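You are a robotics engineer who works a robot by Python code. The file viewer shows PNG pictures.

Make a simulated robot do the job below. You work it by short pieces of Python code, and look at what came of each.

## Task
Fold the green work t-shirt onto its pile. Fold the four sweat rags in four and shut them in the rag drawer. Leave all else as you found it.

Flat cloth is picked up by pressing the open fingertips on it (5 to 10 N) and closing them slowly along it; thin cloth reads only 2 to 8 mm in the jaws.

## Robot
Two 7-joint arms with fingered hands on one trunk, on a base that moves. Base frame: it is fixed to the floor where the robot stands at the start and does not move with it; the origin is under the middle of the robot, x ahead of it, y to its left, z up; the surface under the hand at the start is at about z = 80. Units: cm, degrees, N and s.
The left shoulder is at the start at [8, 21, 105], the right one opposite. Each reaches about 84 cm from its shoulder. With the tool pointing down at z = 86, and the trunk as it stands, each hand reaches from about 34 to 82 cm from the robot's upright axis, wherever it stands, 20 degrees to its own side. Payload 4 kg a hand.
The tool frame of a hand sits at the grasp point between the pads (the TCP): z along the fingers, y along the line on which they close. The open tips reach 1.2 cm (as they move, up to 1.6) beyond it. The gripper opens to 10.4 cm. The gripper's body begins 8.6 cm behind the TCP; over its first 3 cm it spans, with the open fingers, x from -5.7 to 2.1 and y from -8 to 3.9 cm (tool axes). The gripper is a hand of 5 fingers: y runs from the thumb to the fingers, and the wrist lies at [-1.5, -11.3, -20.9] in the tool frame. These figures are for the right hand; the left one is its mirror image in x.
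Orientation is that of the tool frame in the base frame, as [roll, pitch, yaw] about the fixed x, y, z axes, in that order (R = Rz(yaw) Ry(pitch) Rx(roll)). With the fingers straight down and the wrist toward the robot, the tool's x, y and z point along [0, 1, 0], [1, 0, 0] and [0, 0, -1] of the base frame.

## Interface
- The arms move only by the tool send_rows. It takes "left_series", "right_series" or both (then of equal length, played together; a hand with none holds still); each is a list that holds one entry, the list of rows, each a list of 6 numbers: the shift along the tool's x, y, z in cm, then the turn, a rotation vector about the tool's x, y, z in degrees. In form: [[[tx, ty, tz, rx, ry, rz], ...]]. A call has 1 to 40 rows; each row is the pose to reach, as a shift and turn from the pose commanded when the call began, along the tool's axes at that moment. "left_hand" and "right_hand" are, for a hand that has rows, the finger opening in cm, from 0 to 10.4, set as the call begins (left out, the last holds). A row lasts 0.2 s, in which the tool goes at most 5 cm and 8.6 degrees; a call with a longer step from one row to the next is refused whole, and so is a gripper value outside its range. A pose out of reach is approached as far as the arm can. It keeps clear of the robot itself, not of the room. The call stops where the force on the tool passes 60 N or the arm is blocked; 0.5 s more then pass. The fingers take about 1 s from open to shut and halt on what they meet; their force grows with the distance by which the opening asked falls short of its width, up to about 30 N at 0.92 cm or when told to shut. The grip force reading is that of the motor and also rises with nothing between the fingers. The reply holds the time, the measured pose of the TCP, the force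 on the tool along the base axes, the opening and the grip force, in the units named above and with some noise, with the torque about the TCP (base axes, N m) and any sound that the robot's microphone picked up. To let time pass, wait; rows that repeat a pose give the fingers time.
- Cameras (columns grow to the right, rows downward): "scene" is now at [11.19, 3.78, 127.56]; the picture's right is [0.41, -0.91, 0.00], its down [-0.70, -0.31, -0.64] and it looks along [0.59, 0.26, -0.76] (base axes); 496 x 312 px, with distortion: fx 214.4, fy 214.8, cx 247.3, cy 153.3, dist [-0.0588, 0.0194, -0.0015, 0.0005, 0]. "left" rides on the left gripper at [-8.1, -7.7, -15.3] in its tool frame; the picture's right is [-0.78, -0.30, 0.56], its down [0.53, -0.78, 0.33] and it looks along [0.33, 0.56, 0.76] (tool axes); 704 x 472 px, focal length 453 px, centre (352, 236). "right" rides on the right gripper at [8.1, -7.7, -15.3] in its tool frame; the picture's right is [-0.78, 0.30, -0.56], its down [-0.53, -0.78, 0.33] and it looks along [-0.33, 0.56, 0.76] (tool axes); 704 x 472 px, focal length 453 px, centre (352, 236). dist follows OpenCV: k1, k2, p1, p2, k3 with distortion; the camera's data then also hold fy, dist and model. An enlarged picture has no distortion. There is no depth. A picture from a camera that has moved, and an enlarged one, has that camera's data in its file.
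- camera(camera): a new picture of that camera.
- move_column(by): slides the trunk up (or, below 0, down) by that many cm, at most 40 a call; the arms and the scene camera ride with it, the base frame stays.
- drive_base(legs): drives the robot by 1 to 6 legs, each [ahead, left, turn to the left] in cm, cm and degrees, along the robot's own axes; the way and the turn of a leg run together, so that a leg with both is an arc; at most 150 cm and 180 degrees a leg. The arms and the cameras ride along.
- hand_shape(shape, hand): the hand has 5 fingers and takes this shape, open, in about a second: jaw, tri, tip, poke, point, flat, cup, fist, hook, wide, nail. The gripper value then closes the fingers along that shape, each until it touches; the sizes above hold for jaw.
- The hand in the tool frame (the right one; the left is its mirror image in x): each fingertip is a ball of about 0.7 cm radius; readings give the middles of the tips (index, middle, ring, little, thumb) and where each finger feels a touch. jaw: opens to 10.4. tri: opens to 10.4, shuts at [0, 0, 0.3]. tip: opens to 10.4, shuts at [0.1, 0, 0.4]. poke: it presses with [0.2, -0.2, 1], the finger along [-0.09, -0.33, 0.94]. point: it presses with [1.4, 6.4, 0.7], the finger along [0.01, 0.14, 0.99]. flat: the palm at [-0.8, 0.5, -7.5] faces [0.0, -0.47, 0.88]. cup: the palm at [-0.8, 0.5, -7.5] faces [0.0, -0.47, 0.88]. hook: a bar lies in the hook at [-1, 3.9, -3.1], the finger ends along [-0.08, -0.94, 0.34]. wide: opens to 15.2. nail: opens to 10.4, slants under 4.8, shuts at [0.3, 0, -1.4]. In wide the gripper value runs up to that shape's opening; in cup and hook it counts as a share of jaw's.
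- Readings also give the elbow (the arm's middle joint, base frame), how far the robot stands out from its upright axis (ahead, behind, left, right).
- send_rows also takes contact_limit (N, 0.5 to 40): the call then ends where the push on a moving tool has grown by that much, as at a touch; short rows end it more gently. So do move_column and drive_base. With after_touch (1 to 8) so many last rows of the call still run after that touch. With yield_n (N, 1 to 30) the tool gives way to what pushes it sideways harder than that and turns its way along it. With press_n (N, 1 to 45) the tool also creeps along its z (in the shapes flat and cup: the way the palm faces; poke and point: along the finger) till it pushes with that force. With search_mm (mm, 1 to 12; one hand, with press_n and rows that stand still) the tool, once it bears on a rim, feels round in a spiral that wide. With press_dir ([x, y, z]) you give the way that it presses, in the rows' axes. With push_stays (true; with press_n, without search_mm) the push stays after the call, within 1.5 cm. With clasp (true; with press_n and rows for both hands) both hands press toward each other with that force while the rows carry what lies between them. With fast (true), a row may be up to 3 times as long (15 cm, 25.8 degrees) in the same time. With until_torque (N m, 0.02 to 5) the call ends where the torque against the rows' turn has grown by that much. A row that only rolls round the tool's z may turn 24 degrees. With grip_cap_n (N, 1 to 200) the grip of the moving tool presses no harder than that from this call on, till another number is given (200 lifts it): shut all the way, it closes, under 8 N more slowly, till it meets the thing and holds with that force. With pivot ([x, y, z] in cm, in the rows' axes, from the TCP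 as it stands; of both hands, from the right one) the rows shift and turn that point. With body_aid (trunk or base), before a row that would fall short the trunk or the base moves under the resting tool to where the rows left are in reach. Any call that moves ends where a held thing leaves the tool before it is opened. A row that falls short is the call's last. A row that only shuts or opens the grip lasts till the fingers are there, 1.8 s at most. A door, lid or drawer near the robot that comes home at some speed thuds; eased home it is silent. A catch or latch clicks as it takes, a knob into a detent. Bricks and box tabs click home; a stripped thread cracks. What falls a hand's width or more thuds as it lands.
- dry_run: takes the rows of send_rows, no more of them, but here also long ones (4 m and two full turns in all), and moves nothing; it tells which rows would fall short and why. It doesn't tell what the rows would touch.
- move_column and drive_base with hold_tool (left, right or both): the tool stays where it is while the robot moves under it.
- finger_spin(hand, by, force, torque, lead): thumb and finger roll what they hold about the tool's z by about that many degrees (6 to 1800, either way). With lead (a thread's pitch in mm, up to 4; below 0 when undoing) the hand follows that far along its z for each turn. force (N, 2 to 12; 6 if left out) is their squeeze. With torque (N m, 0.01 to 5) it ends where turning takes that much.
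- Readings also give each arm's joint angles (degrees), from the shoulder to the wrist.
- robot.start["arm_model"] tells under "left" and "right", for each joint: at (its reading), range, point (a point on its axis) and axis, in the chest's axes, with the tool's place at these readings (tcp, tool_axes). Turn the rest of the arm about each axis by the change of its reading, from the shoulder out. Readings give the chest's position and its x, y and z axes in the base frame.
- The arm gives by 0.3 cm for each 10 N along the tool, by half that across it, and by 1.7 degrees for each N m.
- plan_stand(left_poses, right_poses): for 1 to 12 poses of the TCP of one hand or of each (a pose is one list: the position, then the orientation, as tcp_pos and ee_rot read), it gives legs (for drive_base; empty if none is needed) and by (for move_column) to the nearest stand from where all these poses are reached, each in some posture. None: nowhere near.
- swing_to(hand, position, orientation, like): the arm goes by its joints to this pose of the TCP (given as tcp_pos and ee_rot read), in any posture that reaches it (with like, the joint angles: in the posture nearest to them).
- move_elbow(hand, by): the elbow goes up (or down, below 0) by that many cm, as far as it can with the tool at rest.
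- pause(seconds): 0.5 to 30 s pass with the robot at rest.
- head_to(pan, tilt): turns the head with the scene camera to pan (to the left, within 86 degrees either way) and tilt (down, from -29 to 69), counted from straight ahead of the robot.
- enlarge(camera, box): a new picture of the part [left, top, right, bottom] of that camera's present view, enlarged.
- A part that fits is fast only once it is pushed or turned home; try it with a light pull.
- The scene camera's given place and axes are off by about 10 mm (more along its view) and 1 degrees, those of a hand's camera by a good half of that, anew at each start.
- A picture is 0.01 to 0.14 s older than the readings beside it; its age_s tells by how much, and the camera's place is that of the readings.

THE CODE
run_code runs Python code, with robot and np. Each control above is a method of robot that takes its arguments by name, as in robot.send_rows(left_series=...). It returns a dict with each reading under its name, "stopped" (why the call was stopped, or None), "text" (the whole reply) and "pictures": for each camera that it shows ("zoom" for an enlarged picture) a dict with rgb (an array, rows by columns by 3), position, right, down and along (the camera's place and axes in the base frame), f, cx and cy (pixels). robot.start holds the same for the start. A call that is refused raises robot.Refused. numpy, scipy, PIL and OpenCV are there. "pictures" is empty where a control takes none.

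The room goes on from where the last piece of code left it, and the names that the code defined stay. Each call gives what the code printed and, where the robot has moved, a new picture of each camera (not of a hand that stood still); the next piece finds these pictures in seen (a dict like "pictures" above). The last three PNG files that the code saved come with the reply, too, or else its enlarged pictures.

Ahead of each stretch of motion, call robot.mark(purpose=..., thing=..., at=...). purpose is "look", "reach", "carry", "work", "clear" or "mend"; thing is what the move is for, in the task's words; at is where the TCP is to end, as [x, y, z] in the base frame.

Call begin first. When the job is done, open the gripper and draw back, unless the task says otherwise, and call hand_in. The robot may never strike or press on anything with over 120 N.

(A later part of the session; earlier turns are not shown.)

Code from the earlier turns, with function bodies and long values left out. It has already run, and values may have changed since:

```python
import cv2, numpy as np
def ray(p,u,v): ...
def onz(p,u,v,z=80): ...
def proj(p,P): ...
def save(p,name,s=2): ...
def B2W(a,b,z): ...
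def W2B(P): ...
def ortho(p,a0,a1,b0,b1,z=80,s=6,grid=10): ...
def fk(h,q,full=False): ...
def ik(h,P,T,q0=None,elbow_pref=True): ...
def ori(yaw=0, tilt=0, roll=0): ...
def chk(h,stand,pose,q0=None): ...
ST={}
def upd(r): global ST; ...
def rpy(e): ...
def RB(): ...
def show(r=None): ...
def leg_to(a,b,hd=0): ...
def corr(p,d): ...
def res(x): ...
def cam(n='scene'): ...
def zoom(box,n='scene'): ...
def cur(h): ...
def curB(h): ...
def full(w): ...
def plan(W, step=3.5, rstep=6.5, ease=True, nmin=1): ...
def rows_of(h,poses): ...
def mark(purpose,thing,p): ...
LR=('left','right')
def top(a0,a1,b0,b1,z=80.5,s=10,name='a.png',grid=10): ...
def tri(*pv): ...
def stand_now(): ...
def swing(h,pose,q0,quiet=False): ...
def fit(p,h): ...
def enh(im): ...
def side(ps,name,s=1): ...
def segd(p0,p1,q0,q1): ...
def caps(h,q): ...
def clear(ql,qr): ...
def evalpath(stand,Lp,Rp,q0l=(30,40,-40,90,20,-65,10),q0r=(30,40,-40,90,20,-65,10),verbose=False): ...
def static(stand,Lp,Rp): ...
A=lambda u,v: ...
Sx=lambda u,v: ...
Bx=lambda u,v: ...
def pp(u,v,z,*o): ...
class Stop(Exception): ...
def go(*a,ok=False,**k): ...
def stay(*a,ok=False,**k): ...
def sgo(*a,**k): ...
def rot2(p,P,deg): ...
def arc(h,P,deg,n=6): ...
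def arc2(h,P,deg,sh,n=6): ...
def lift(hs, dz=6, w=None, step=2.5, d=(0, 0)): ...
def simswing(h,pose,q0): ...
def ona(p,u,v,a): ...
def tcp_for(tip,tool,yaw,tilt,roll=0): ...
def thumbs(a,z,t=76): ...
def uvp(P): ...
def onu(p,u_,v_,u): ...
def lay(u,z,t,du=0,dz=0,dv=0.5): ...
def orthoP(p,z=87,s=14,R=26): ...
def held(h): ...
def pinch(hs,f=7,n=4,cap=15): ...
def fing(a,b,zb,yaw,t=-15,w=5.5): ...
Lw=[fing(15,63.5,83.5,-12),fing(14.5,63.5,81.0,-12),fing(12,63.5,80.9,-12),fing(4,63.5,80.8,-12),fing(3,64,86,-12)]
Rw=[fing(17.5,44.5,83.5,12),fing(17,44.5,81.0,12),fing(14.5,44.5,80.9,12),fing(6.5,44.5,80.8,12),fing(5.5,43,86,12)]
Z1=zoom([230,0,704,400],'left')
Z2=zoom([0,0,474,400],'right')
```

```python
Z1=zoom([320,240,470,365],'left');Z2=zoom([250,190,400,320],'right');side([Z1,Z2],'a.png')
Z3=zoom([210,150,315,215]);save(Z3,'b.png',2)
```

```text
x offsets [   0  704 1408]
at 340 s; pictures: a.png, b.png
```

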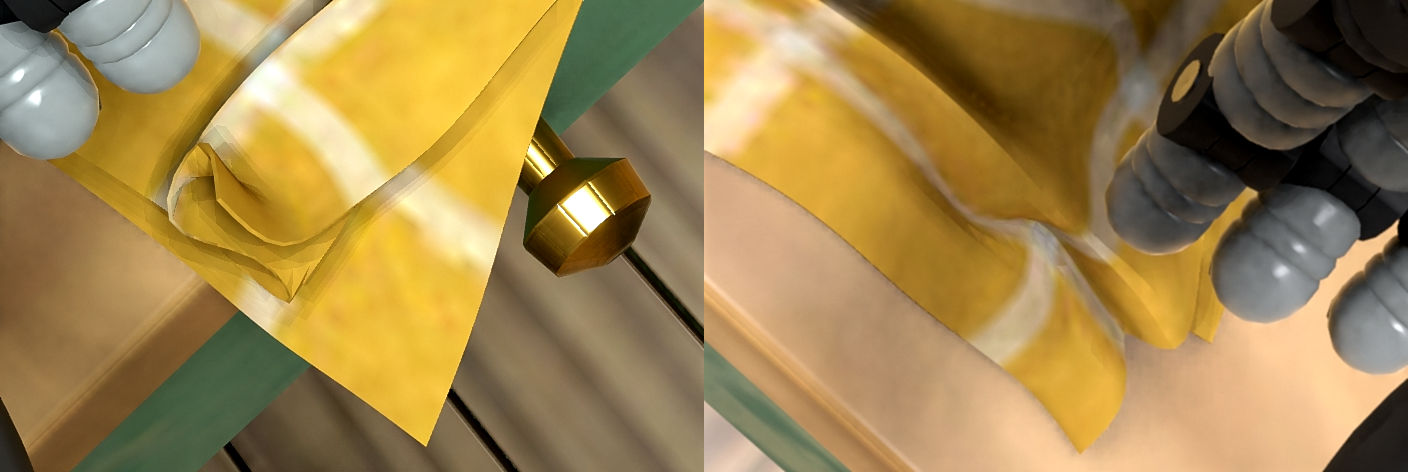

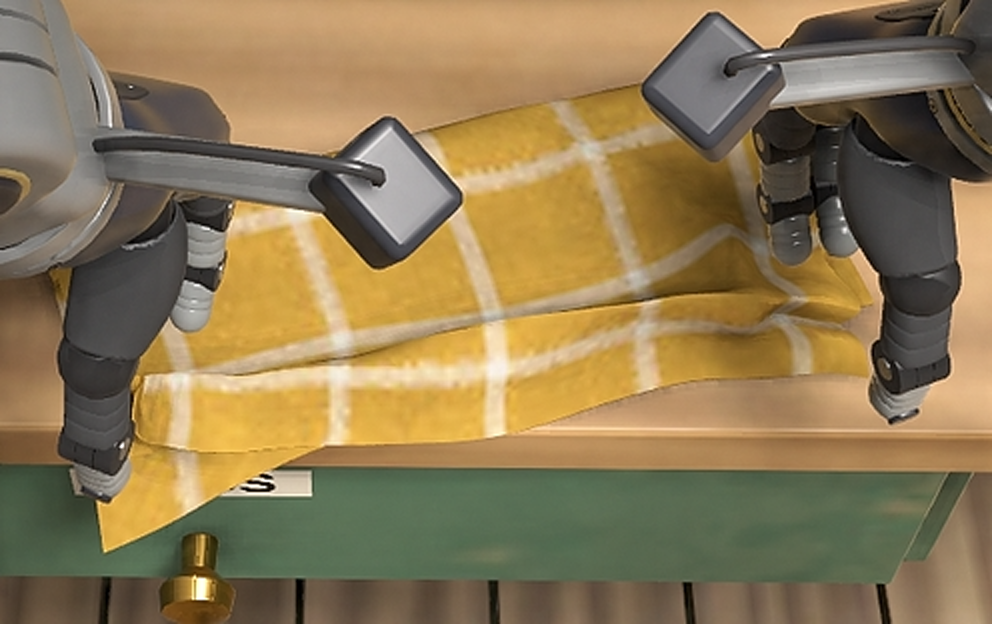

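```python
mark('mend','yellow sweat rag',(15,65,82))
sgo([fing(7,65,84,0,-12,2.5),fing(7.3,65,80.7,0,-12,2.5)],[fing(11.5,42.5,84,0,-12,2.5),fing(11.8,42.5,80.7,0,-12,2.5)],lh=2.5,rh=2.5,step=2.2,quiet=True)
stay(LR,3,press_n=4,quiet=True)
cl,cr=curB('left'),curB('right')
go([tuple(cl+[9,0.5,0,0,0,0])],[tuple(cr+[4,0,0,0,0,0])],step=1.6,press_n=4)
lift(LR,6)
Z=top(-5,35,32,77,z=80.6,s=16,grid=5)
pl,pr=cam('left'),cam('right')
save(np.hstack([ortho(pl,2,24,52,74,z=80.8,s=28,grid=5),ortho(pr,2,24,35,57,z=80.8,s=28,grid=5)]),'b.png',1)
```

```text
t 344.9 stop None | base [-42.55  58.04] hd 0.7 chest z 120.82
  left [14.14 65.55 81.65] F [-3.72 -0.91 11.6 ] w 2.57 g 0.1 q [ 22.  65. -90.  70.  45. -66.  56.] el [-10.  91. 108.]
  right [13.67 42.66 81.62] F [-3.06  0.66  6.9 ] w 2.65 g 0.1 q [ 37.  59. -86.  77.  41. -68.  45.] el [-15.  21. 105.]
  >> left joints allow a turn about the tool's z of: [90.0, -80.0]
  >> right joints allow a turn about the tool's z of: [100.0, -100.0]
at 346 s; pictures: scene, right, left, a.png, b.png
```

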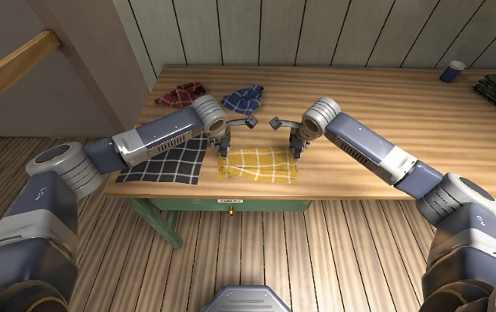

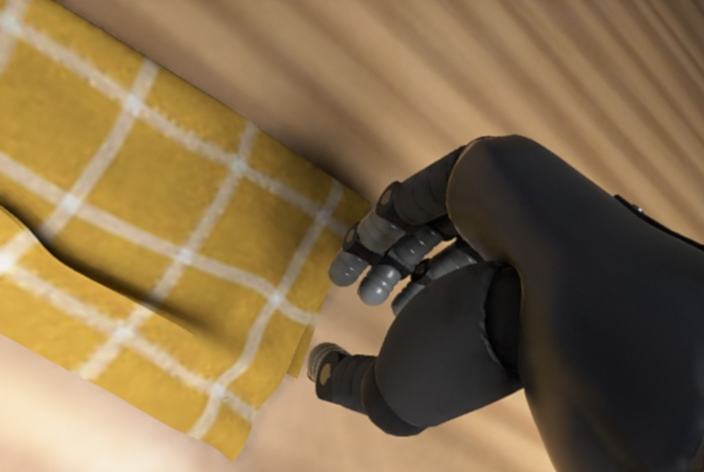

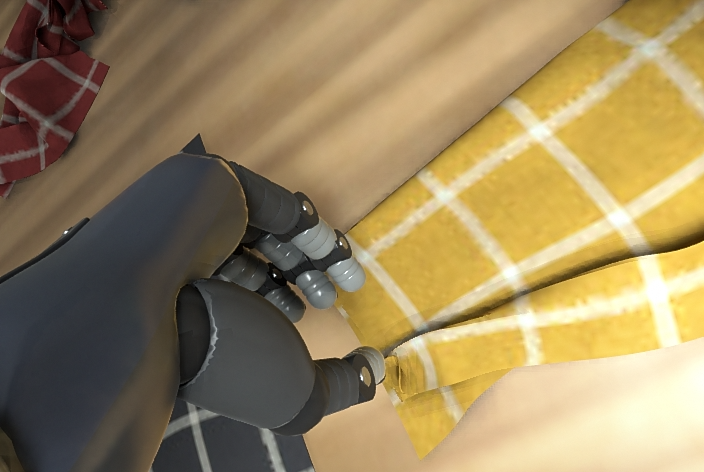

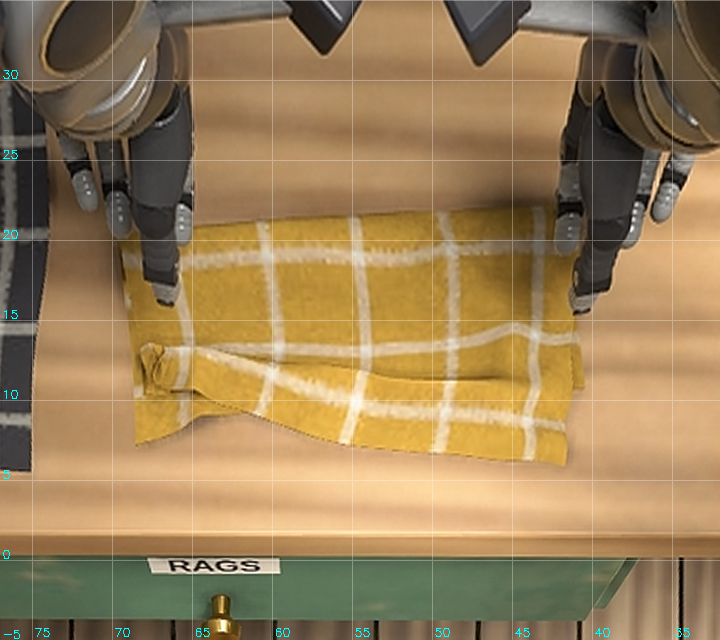

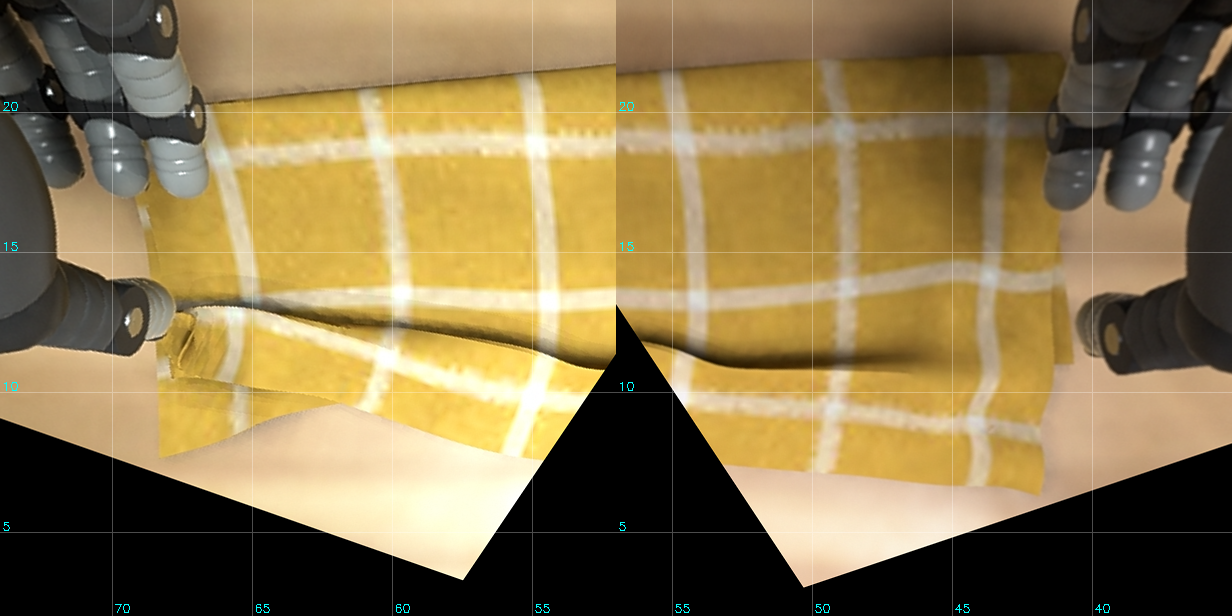

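```python
mark('mend','yellow sweat rag',(10.5,66.3,81.5))
sgo(left=[(13.3,66.3,84,0,0),(13.2,66.3,82.1,0,1)],step=2.2,quiet=True)
stay(['left'],4,press_n=12)
c=curB('left')
go(left=[tuple(c+[-2.9,0,0,0,0,0])],lh=8.3,step=1.0,ease=False,press_n=12,grip_cap_n=200,ok=True)
stay(['left'],2,press_n=12,quiet=True,ok=True)
lift(['left'],6,d=(2,0))
Z=top(-5,35,32,77,z=80.6,s=16,grid=5)
Z1=zoom([300,250,560,472],'left');save(Z1,'b.png',1.5)
```

```text
t 349.1 stop None | base [-42.55  58.04] hd 0.7 chest z 120.92
  left [13.13 66.23 81.28] F [-2.82 -0.17 15.  ] w 2.59 g 0.0 q [ 29.  61. -97.  83.  26. -63.  70.] el [-13.  94. 106.]
  right [13.77 42.56 87.16] F [-0.03  0.22 -0.2 ] w 2.62 g 0.0 q [ 37.  64. -82.  82.  46. -75.  45.] el [-14.  20. 108.]
  >> left_mean force: [-0.93, -0.27, 7.92]
  >> right_mean force: [0.16, 0.03, 0.06]
  >> left joints allow a turn about the tool's z of: [40.0, -120.0]
t 350.2 stop None | base [-42.55  58.04] hd 0.7 chest z 120.73
  left [10.33 66.28 81.12] F [-0.15  0.48  9.1 ] w 8.82 g 6.3 q [  33.   58. -100.   90.   21.  -66.   73.] el [-14.  95. 105.]
  right [13.82 42.57 87.18] F [-0.66  0.23 -0.1 ] w 2.62 g 0.0 q [ 37.  64. -82.  82.  46. -75.  45.] el [-14.  20. 108.]
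  >> left_touch: [-, -, -, -, [-0.14, -5.7, 0.89]]
  >> left joints allow a turn about the tool's z of: [40.0, -140.0]
t 352.5 stop stopped in row 4 (left hand): the held thing left the tool; the commanded pose is now the measured one | base [-42.55  58.04] hd 0.7 chest z 120.77
  left [11.06 66.16 83.01] F [-0.23 -0.34  1.1 ] w 8.4 g 0.0 q [ 32.  60. -97.  90.  24. -68.  71.] el [-14.  95. 106.]
  right [13.76 42.56 87.15] F [-0.43  0.58  0.2 ] w 2.62 g 0.0 q [ 37.  64. -82.  82.  46. -75.  45.] el [-14.  19. 108.]
  >> left joints allow a turn about the tool's z of: [50.0, -140.0]
  >> stopped in row 4 (left hand): the held thing left the tool; the commanded pose is now the measured one
at 354 s; pictures: scene, left, a.png, b.png
```

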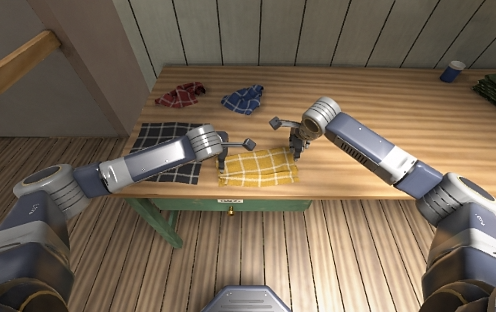

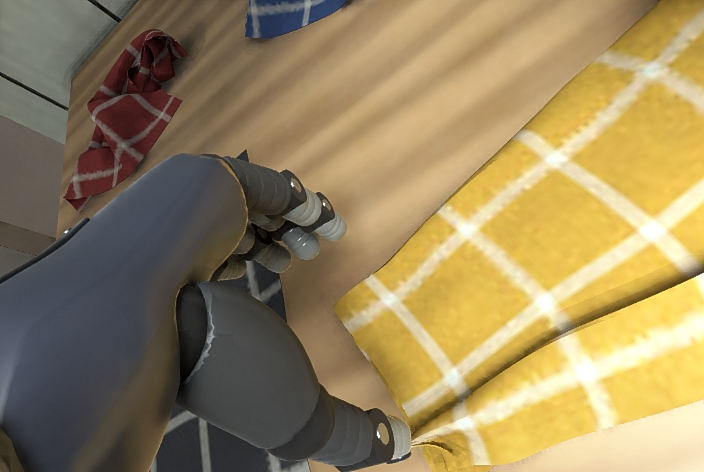

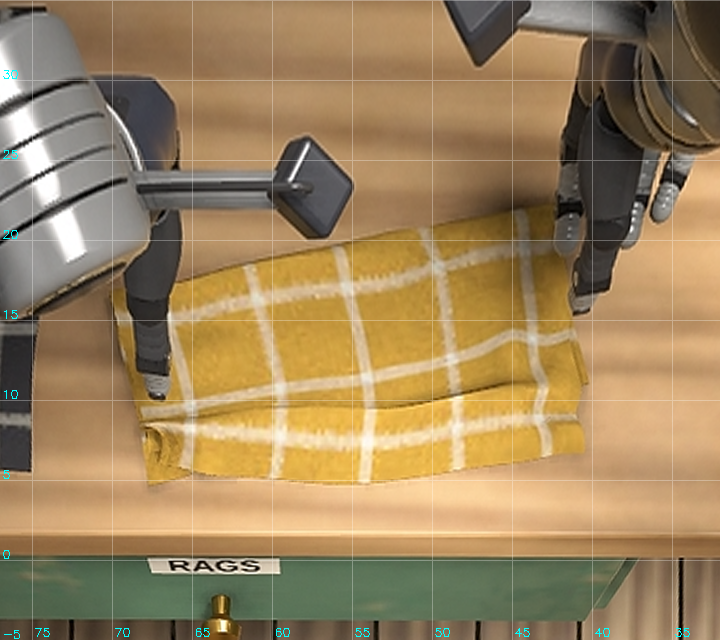

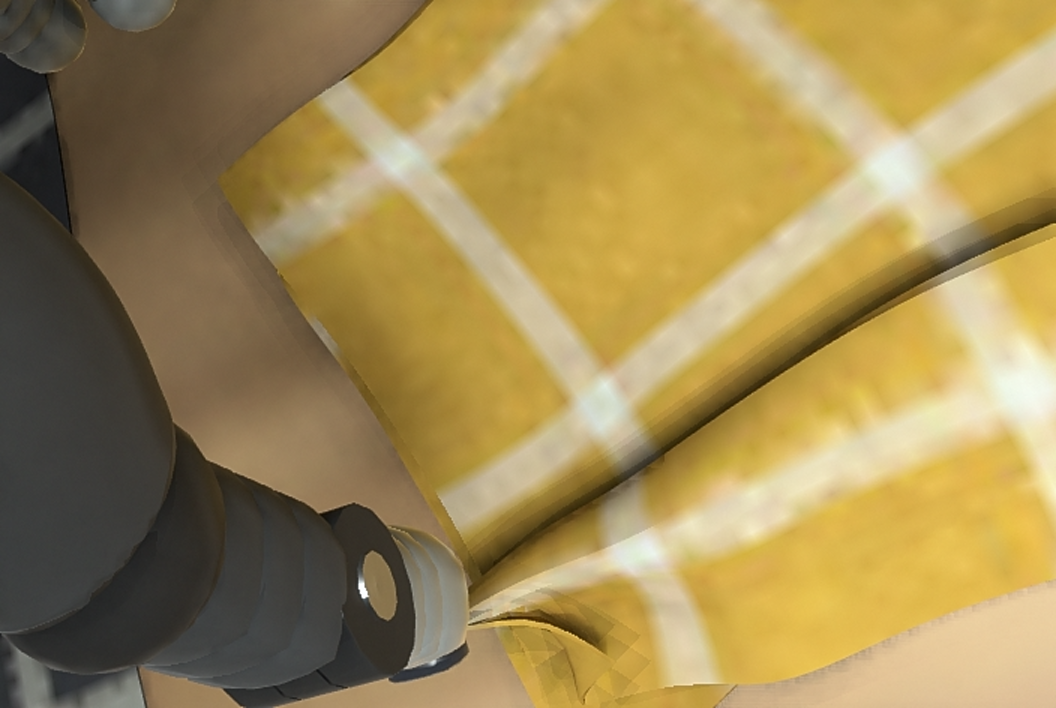

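```python
pl=cam('left');save(ortho(pl,0,20,56,74,z=80.8,s=36,grid=2),'a.png',1)
TH1=(0,-1.3,0.3)
Lw=[tcp_for((5.5,65.7,84.5),TH1,-10,30),tcp_for((5.9,65.7,81.5),TH1,-10,33)]
Rw=[(15,60,86,70,0),(14.2,65.4,82.0,88,0)]
d=go(Lw,Rw,dry=True)
```

```text
dry 16 rows: every row is in reach
left fingertips at the last pose, as now bent (base frame): [[24.3, 76.6, 84.7], [24.0, 78.3, 84.7], [23.6, 79.8, 85.0], [22.5, 81.3, 86.3], [16.1, 75.9, 79.4]]
right fingertips at the last pose, as now bent (base frame): [[25.7, 80.5, 81.7], [27.3, 81.1, 81.7], [29.0, 81.6, 82.1], [30.2, 82.2, 83.3], [27.5, 76.9, 81.8]]
at 354 s; pictures: scene, a.png
```

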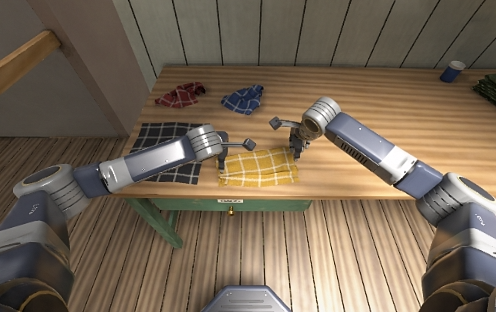

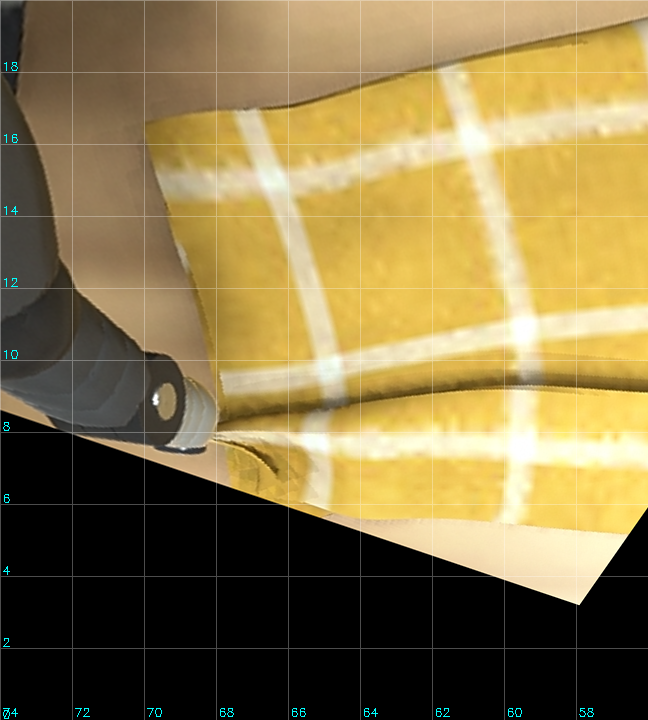

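```python
mark('mend','yellow sweat rag',(17.5,66,81.5))
Lw=[tcp_for((5.8,64.7,84.5),TH1,-10,30),tcp_for((6.3,64.7,81.6),TH1,-10,33)]
Rw=[(15,60,86,70,0),(13.8,65.6,82.0,88,0)]
go(Lw,Rw,lh=1.2,rh=1.2,step=3,quiet=True)
Tl=RB()@ori(-10,33);dn=[float(v) for v in Tl.T@np.array([0,0,-1.])]
stay(['left'],5,press_n=18,press_dir=dn,push_stays=True)
stay(['right'],4,press_n=10,quiet=True)
c=curB('right')
go(right=[tuple(c+[4.0,0.8,0,0,0,0])],step=0.6,press_n=10,ok=True)
Z1=zoom([250,200,560,440],'left');Z2=zoom([100,200,450,472],'right');side([Z1,Z2],'a.png')
```

```text
t 359.0 stop None | base [-42.55  58.04] hd 0.7 chest z 120.79
  left [ 7.25 64.58 81.27] F [-2.37 -0.12 14.7 ] w 1.31 g 0.1 q [  51.   45. -125.   97.  -41.  -56.  100.] el [-22.  97. 100.]
  right [13.64 65.55 82.17] F [-0.34  0.54  0.1 ] w 1.09 g 0.1 q [  2.  64. -72.  40.  92. -60. -62.] el [ -8.  35. 107.]
  >> left_mean force: [-1.93, -0.08, 8.33]
  >> left_still pressing with: 18
  >> right_mean force: [-0.03, 0.06, -0.2]
  >> left joints allow a turn about the tool's z of: [320.0, -290.0]
t 362.7 stop None | base [-42.55  58.05] hd 0.7 chest z 120.8
  left [ 7.31 64.77 80.91] F [ 1.32  2.82 18.5 ] w 0.88 g 1.5 q [  51.   44. -125.   96.  -42.  -55.  100.] el [-23.  97. 100.]
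  right [17.45 66.69 81.08] F [-6.56 -0.86 10.3 ] w 0.94 g 0.9 q [-12.  69. -64.  12.  99. -62. -78.] el [ -7.  41. 109.]
  >> left_still pressing with: 18
  >> right joints allow a turn about the tool's z of: [130.0, 0.0]
x offsets [   0  704 1408]
at 363 s; pictures: scene, right, left, a.png
```

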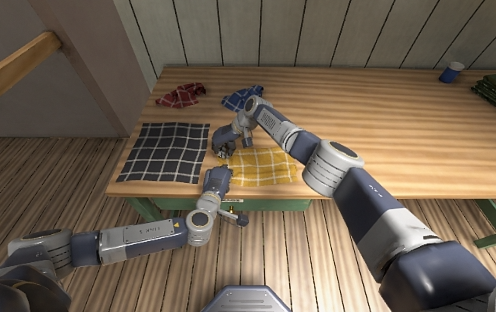

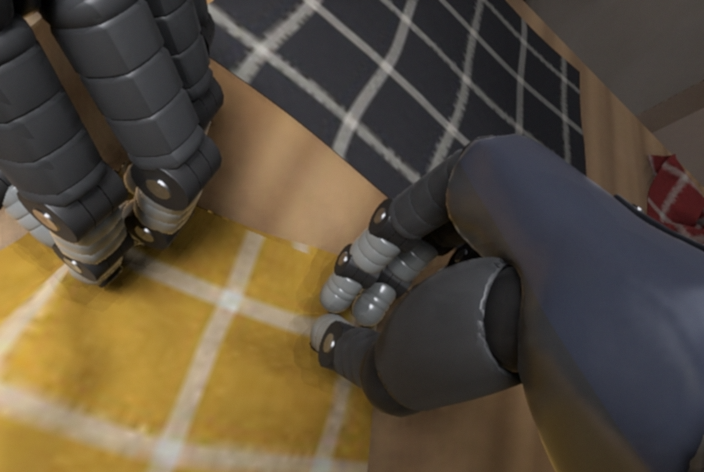

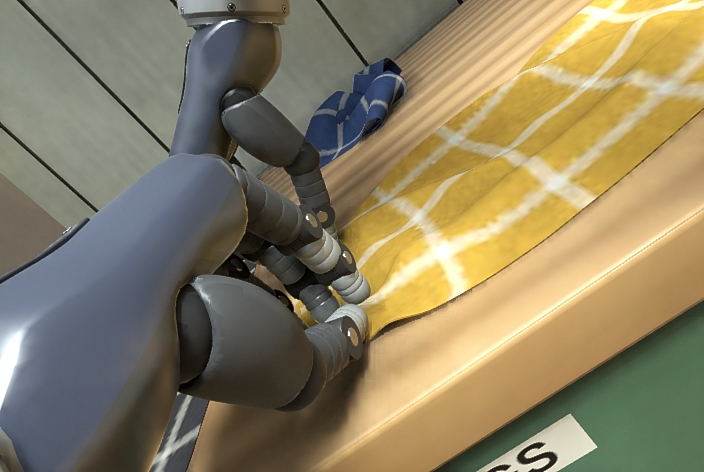

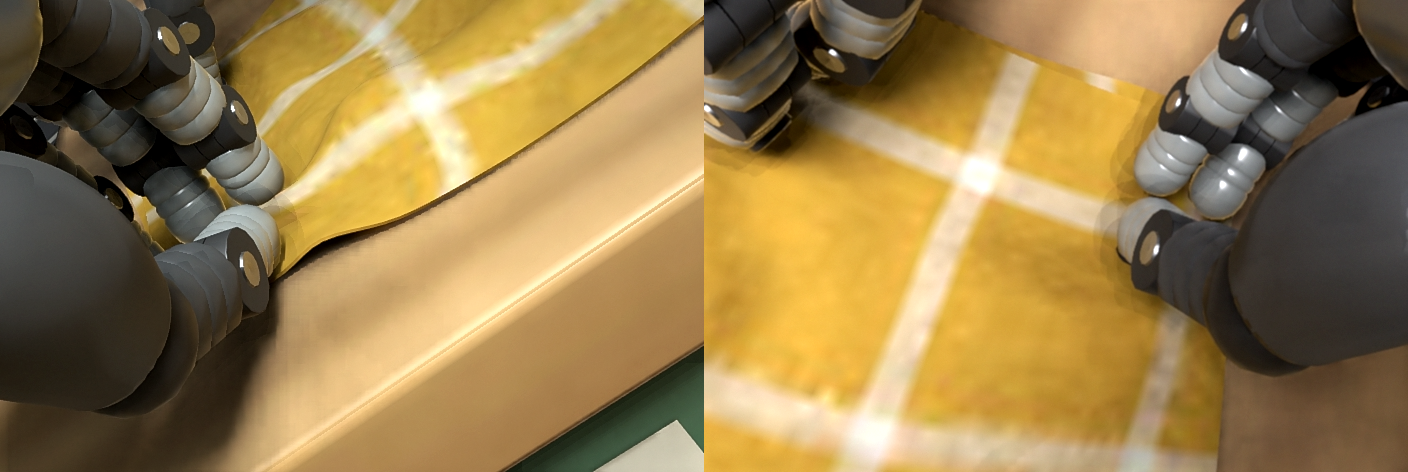

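```python
mark('clear','yellow sweat rag',(6,72,90))
lift(LR,3.5)
sgo([(8,74,90,-10,5)],[(10,38,90,15,10)],step=3.5,lh=3,rh=3)
Z=top(-5,35,32,77,z=80.4,s=16,grid=5);save(Z,'b.png',2)
```

```text
t 368.9 stop None | base [-42.55  58.04] hd 0.7 chest z 120.92
  left [ 7.91 73.94 89.74] F [0.72 1.13 0.5 ] w 3.07 g 0.0 q [  52.   81. -108.  108.   35.  -52.   68.] el [-18. 104. 117.]
  right [10.06 38.04 90.03] F [-0.79 -0.14 -1.2 ] w 3.04 g 0.0 q [ 68.  47. -86. 106.  34. -59.  19.] el [-28.  16. 100.]
  >> left joints allow a turn about the tool's z of: [30.0, -130.0]
  >> right joints allow a turn about the tool's z of: [90.0, -190.0]
at 369 s; pictures: scene, right, left, a.png, b.png
```

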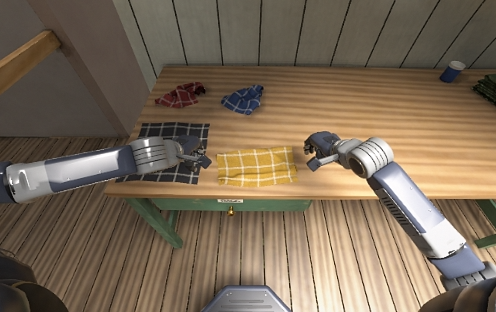

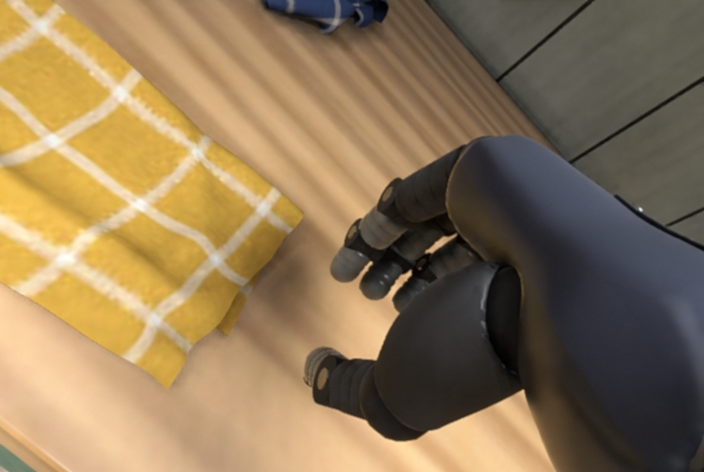

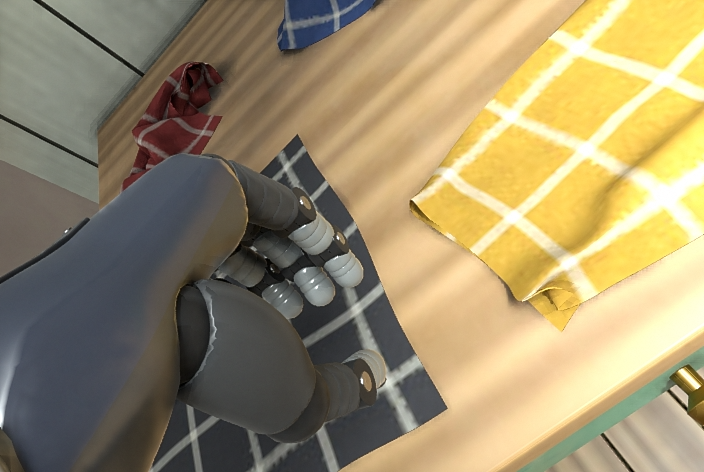

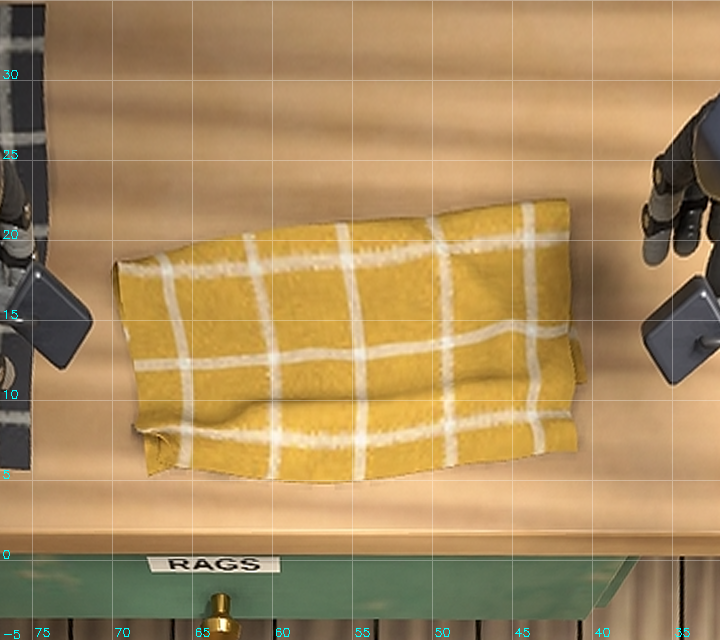

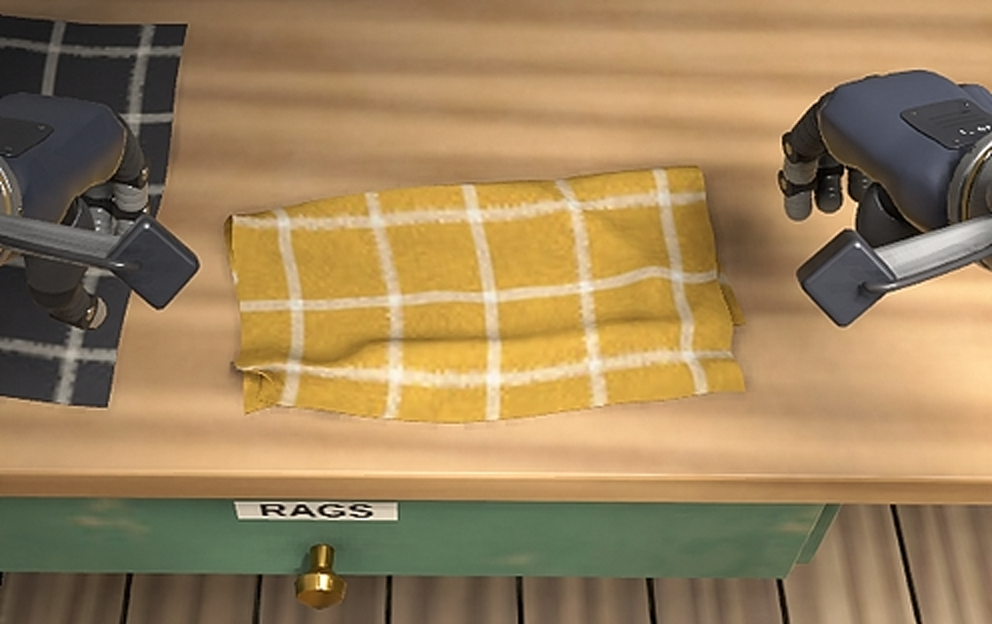

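```python
p=top(-10,85,20,115,z=80.3,s=9)
s=cam('scene'); save(s,'s.png',2)
print(curB('left'),curB('right'))
```

```text
[  7.91  73.94  89.74 -10.15   4.9    0.  ] [10.06 38.04 90.03 14.85 10.1  -0.1 ]
at 369 s; pictures: a.png, s.png
```

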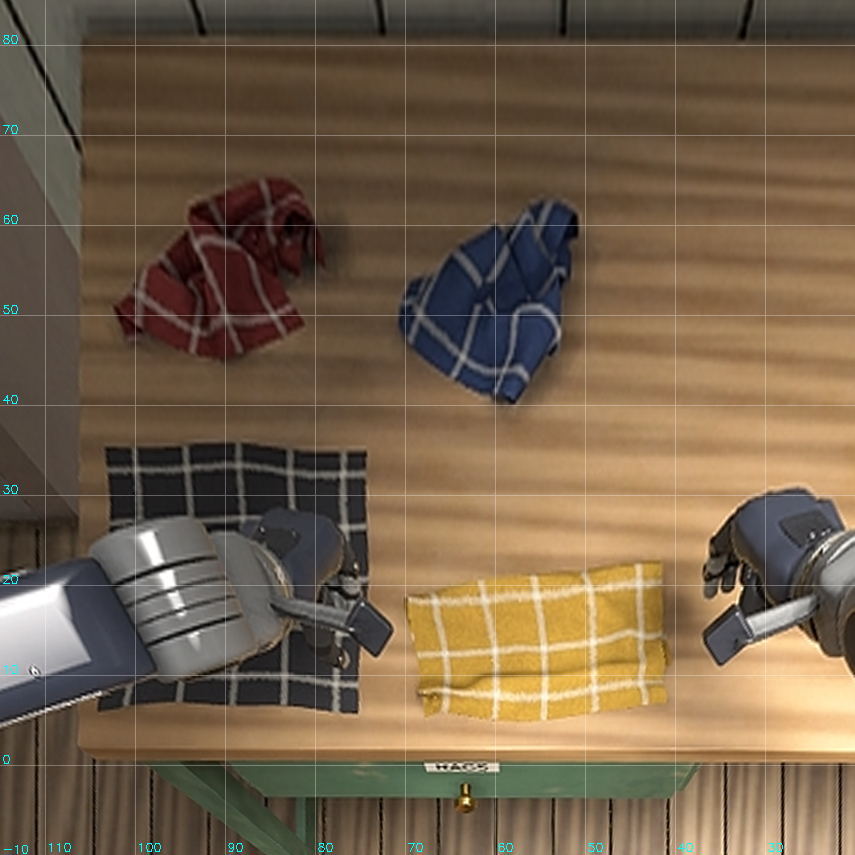

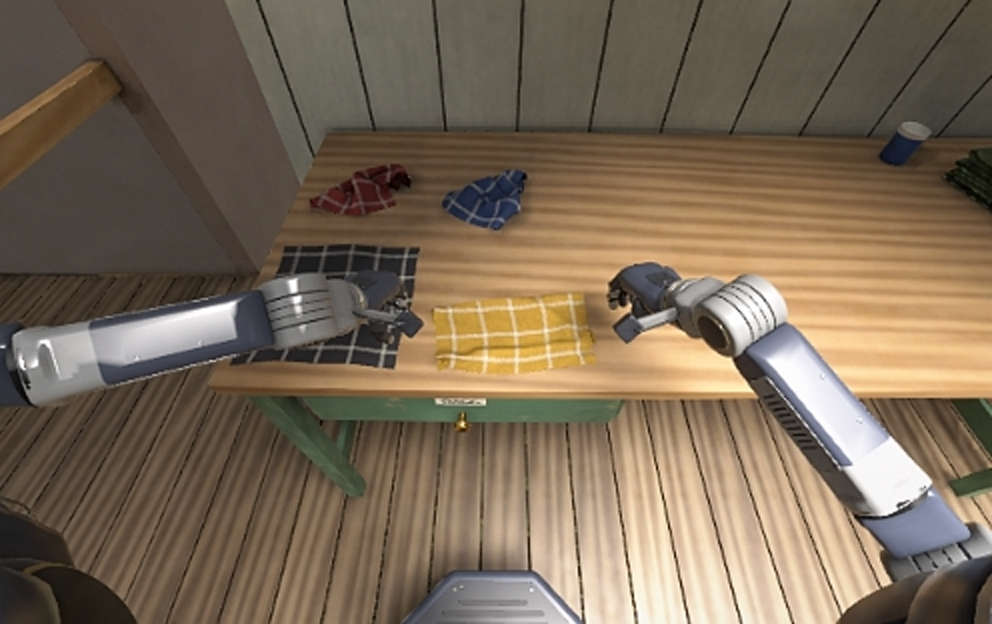

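```python
p=top(-3,28,36,76,z=80.4,s=22,grid=5)
save(cam('left'),'l.png',1.3); save(cam('right'),'r.png',1.3)
```

```text
at 369 s; pictures: a.png, l.png, r.png
```

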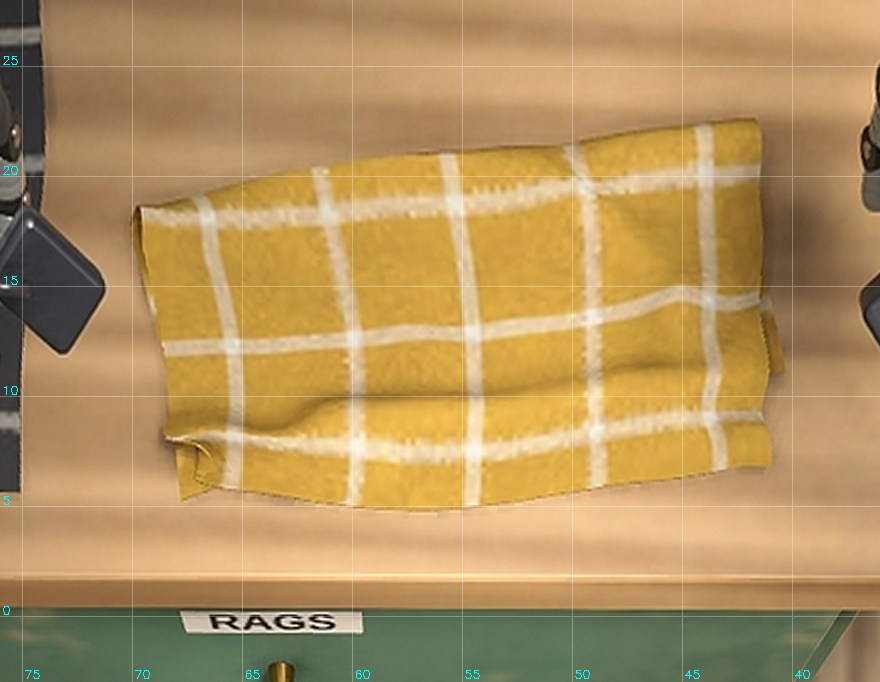

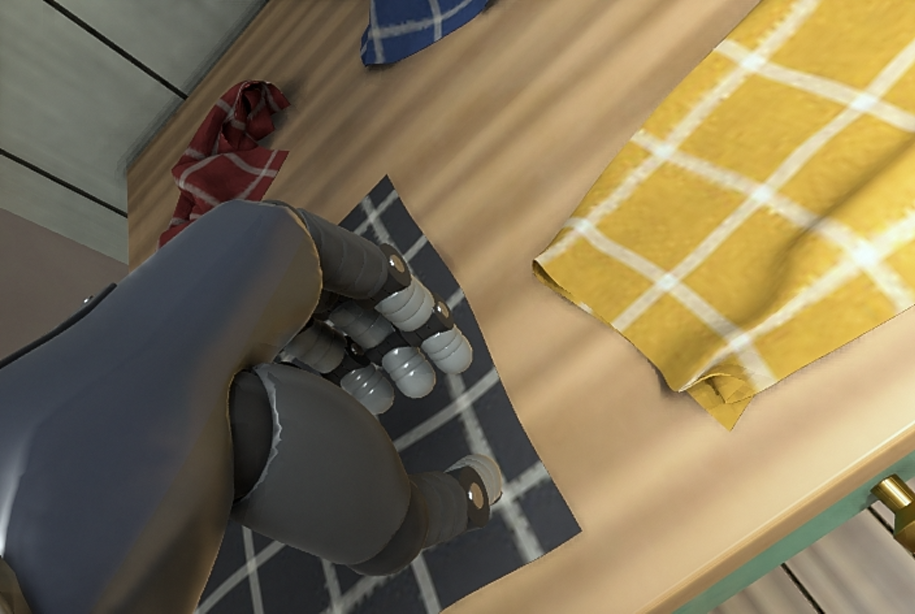

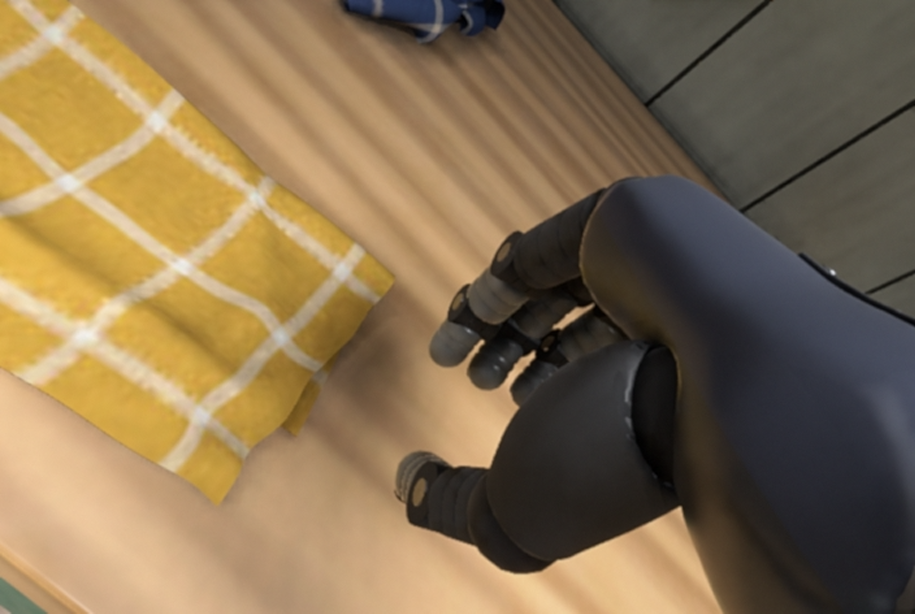

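```python
def down(h):
    P,T=cur(h); return [float(v) for v in T.T@np.array([0,0,-1.])]
t=tcp_for((5.7,56,81.35),(0,-6,0.2),-81.5,1.5,20);print(np.round(t,1))
print('index',np.array(t[:3])+ori(*t[3:])@np.array([-0.6,5.9,0.3]),'mid',np.array(t[:3])+ori(*t[3:])@np.array([1.1,5.9,0.4]))
L=[(6,60,89,-50,4,10),(t[0],t[1],85,*t[3:]),t]
R=[(3,26,93,10,15,0),(-4,20,94,8,22,0)]
mark('reach','yellow sweat rag (its proud edge)',t)
r=sgo(left=L,right=R,lh=10.4,quiet=True)
print(curB('left'));print(ST['left_fingertips'])
save(cam('left'),'l.png',1.3)
```

```text
[  6.5  50.1  81.7 -81.5   1.5  20. ]
index [ 6.83 44.14 81.34] mid [ 8.44 44.38 81.83]
Traceback (most recent call last):
  File "code97", line 8, in <module>
    r=sgo(left=L,right=R,lh=10.4,quiet=True)
  File "code47", line 16, in sgo
    with contextlib.redirect_stdout(b): d=_go(*a,dry=True,**kk)
                                          ~~~^^^^^^^^^^^^^^^^^^
  File "code10", line 39, in go
    pl=plan(W,step,rstep,ease,nmin);n=len(next(iter(pl.values())))
  File "code10", line 16, in plan
    d=np.max([np.maximum(np.linalg.norm(np.diff(k[:,:3],axis=0),axis=1)/step,np.linalg.norm(np.diff(k[:,3:],axis=0),axis=1)/rstep) for k in K.values()],0)
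ValueError: setting an array element with a sequence. The requested array has an inhomogeneous shape after 1 dimensions. The detected shape was (2,) + inhomogeneous part.
at 369 s; pictures: none, as the robot has not moved
```

```python
t=tcp_for((5.7,56,81.35),(0,-6,0.2),-78.5,1.5,20);print(np.round(t,1))
print('index',np.array(t[:3])+ori(*t[3:])@np.array([-0.6,5.9,0.3]))
L=[(6,60,89,-50,4,10),(t[0],t[1],85,*t[3:]),t]
R=[(3,26,93,10,15,0),(-2,21,94,8,20,0),(-4,20,94,8,22,0)]
mark('reach','yellow sweat rag (its proud edge)',t)
r=sgo(left=L,right=R,lh=10.4,quiet=True)
print(curB('left'));print(ST['left_fingertips'])
def tipsB(h):
    P,T=cur(h);return np.round([W2B(P+T@np.array(x)) for x in ST[h+'_fingertips']],1)
print(tipsB('left'))
```

```text
[  6.8  50.1  81.7 -78.5   1.5  20. ]
index [ 7.45 44.21 81.34]
[  6.88  50.14  81.69 -78.45   1.6   20.3 ]
[[-0.56, 5.78, 0.29], [1.12, 5.94, 0.45], [2.83, 5.89, 0.01], [4.25, 5.5, -1.82], [0.06, -6.05, 0.2]]
[[ 7.6 44.4 81.4]
 [ 9.2 44.5 81.8]
 [10.6 44.9 82.8]
 [11.2 45.5 85. ]
 [ 5.8 56.1 81.4]]
at 374 s; pictures: scene, right, left
```

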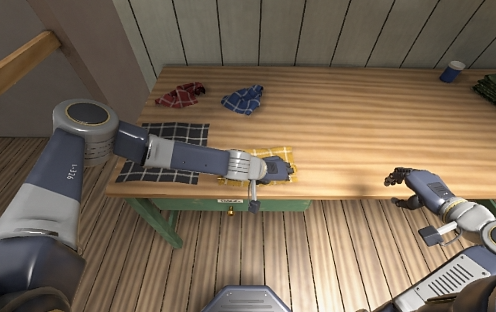

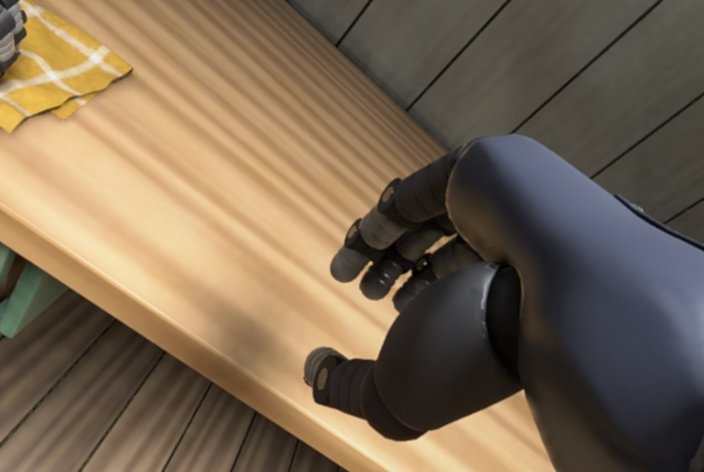

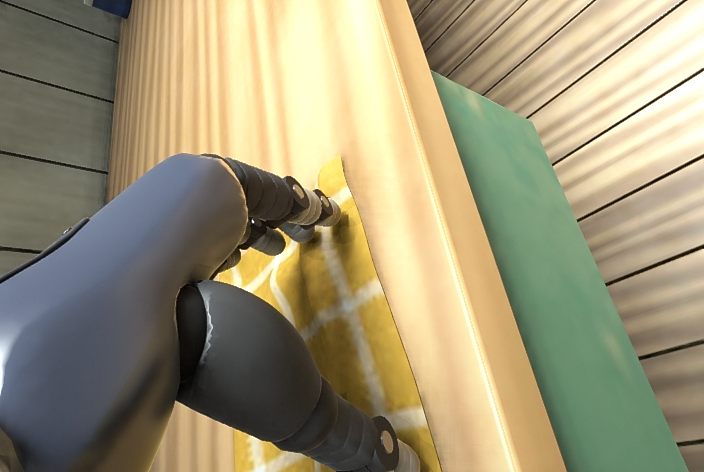

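```python
c=curB('left')
tg=(c[0]+3.2,c[1]+0.3,c[2],c[3],c[4],c[5])
mark('work','yellow sweat rag (line up its edges)',tg)
r=stay(['left'],4,press_n=4,press_dir=down('left'),quiet=True)
c=curB('left');print(c,ST['left_force'] if 'left_force' in ST else [k for k in ST if 'force' in k])
tg=(c[0]+3.2,c[1]+0.3,c[2],c[3],c[4],c[5])
r=go(left=[tg],step=0.8,press_n=4,press_dir=down('left'),quiet=True)
print(curB('left'))
p=top(-3,28,36,76,z=80.4,s=22,grid=5)
```

```text
[  6.87  50.17  81.23 -78.45   1.6   20.3 ] ['left_wrist_force', 'left_grasp_force', 'right_wrist_force', 'right_grasp_force', 'left_mean force', 'right_mean force']
[ 10.07  50.44  80.85 -78.45   1.4   20.3 ]
at 377 s; pictures: scene, left, a.png
```

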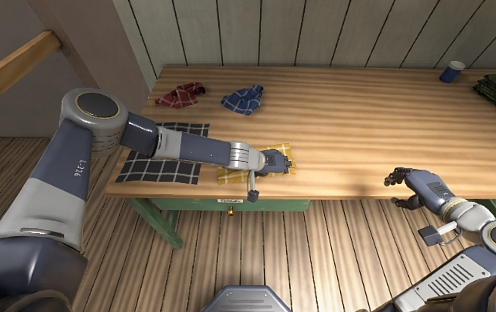

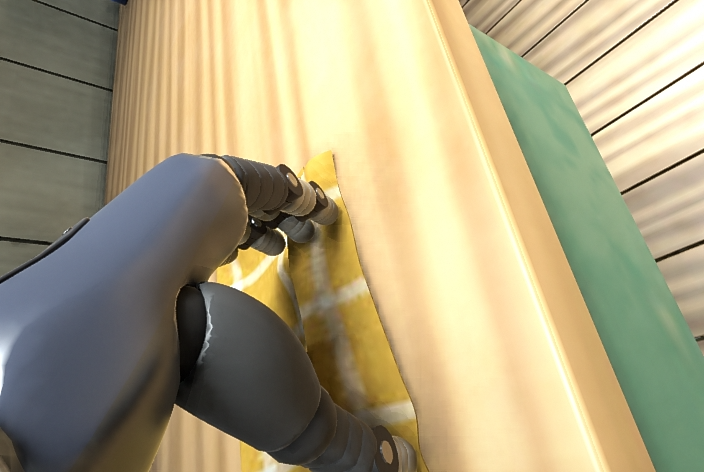

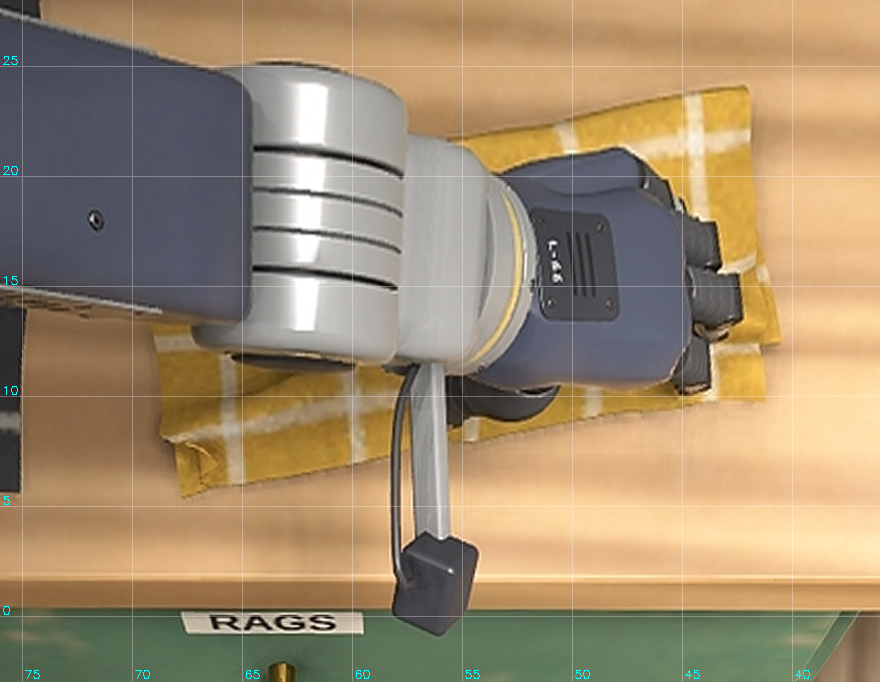

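```python
c=curB('left')
mark('reach','yellow sweat rag',(14.8,55.5,87))
r=go(left=[(c[0]-0.2,c[1],84.5,*c[3:]),(12.5,55,87.5,-79,0,8)],step=2.5,quiet=True)
p=top(-3,28,36,76,z=80.4,s=22,grid=5)
save(cam('left'),'l.png',1.3)
z=zoom([0,0,200,160],'right');save(z,'r.png',1)
```

```text
at 379 s; pictures: scene, left, a.png, l.png, r.png
```

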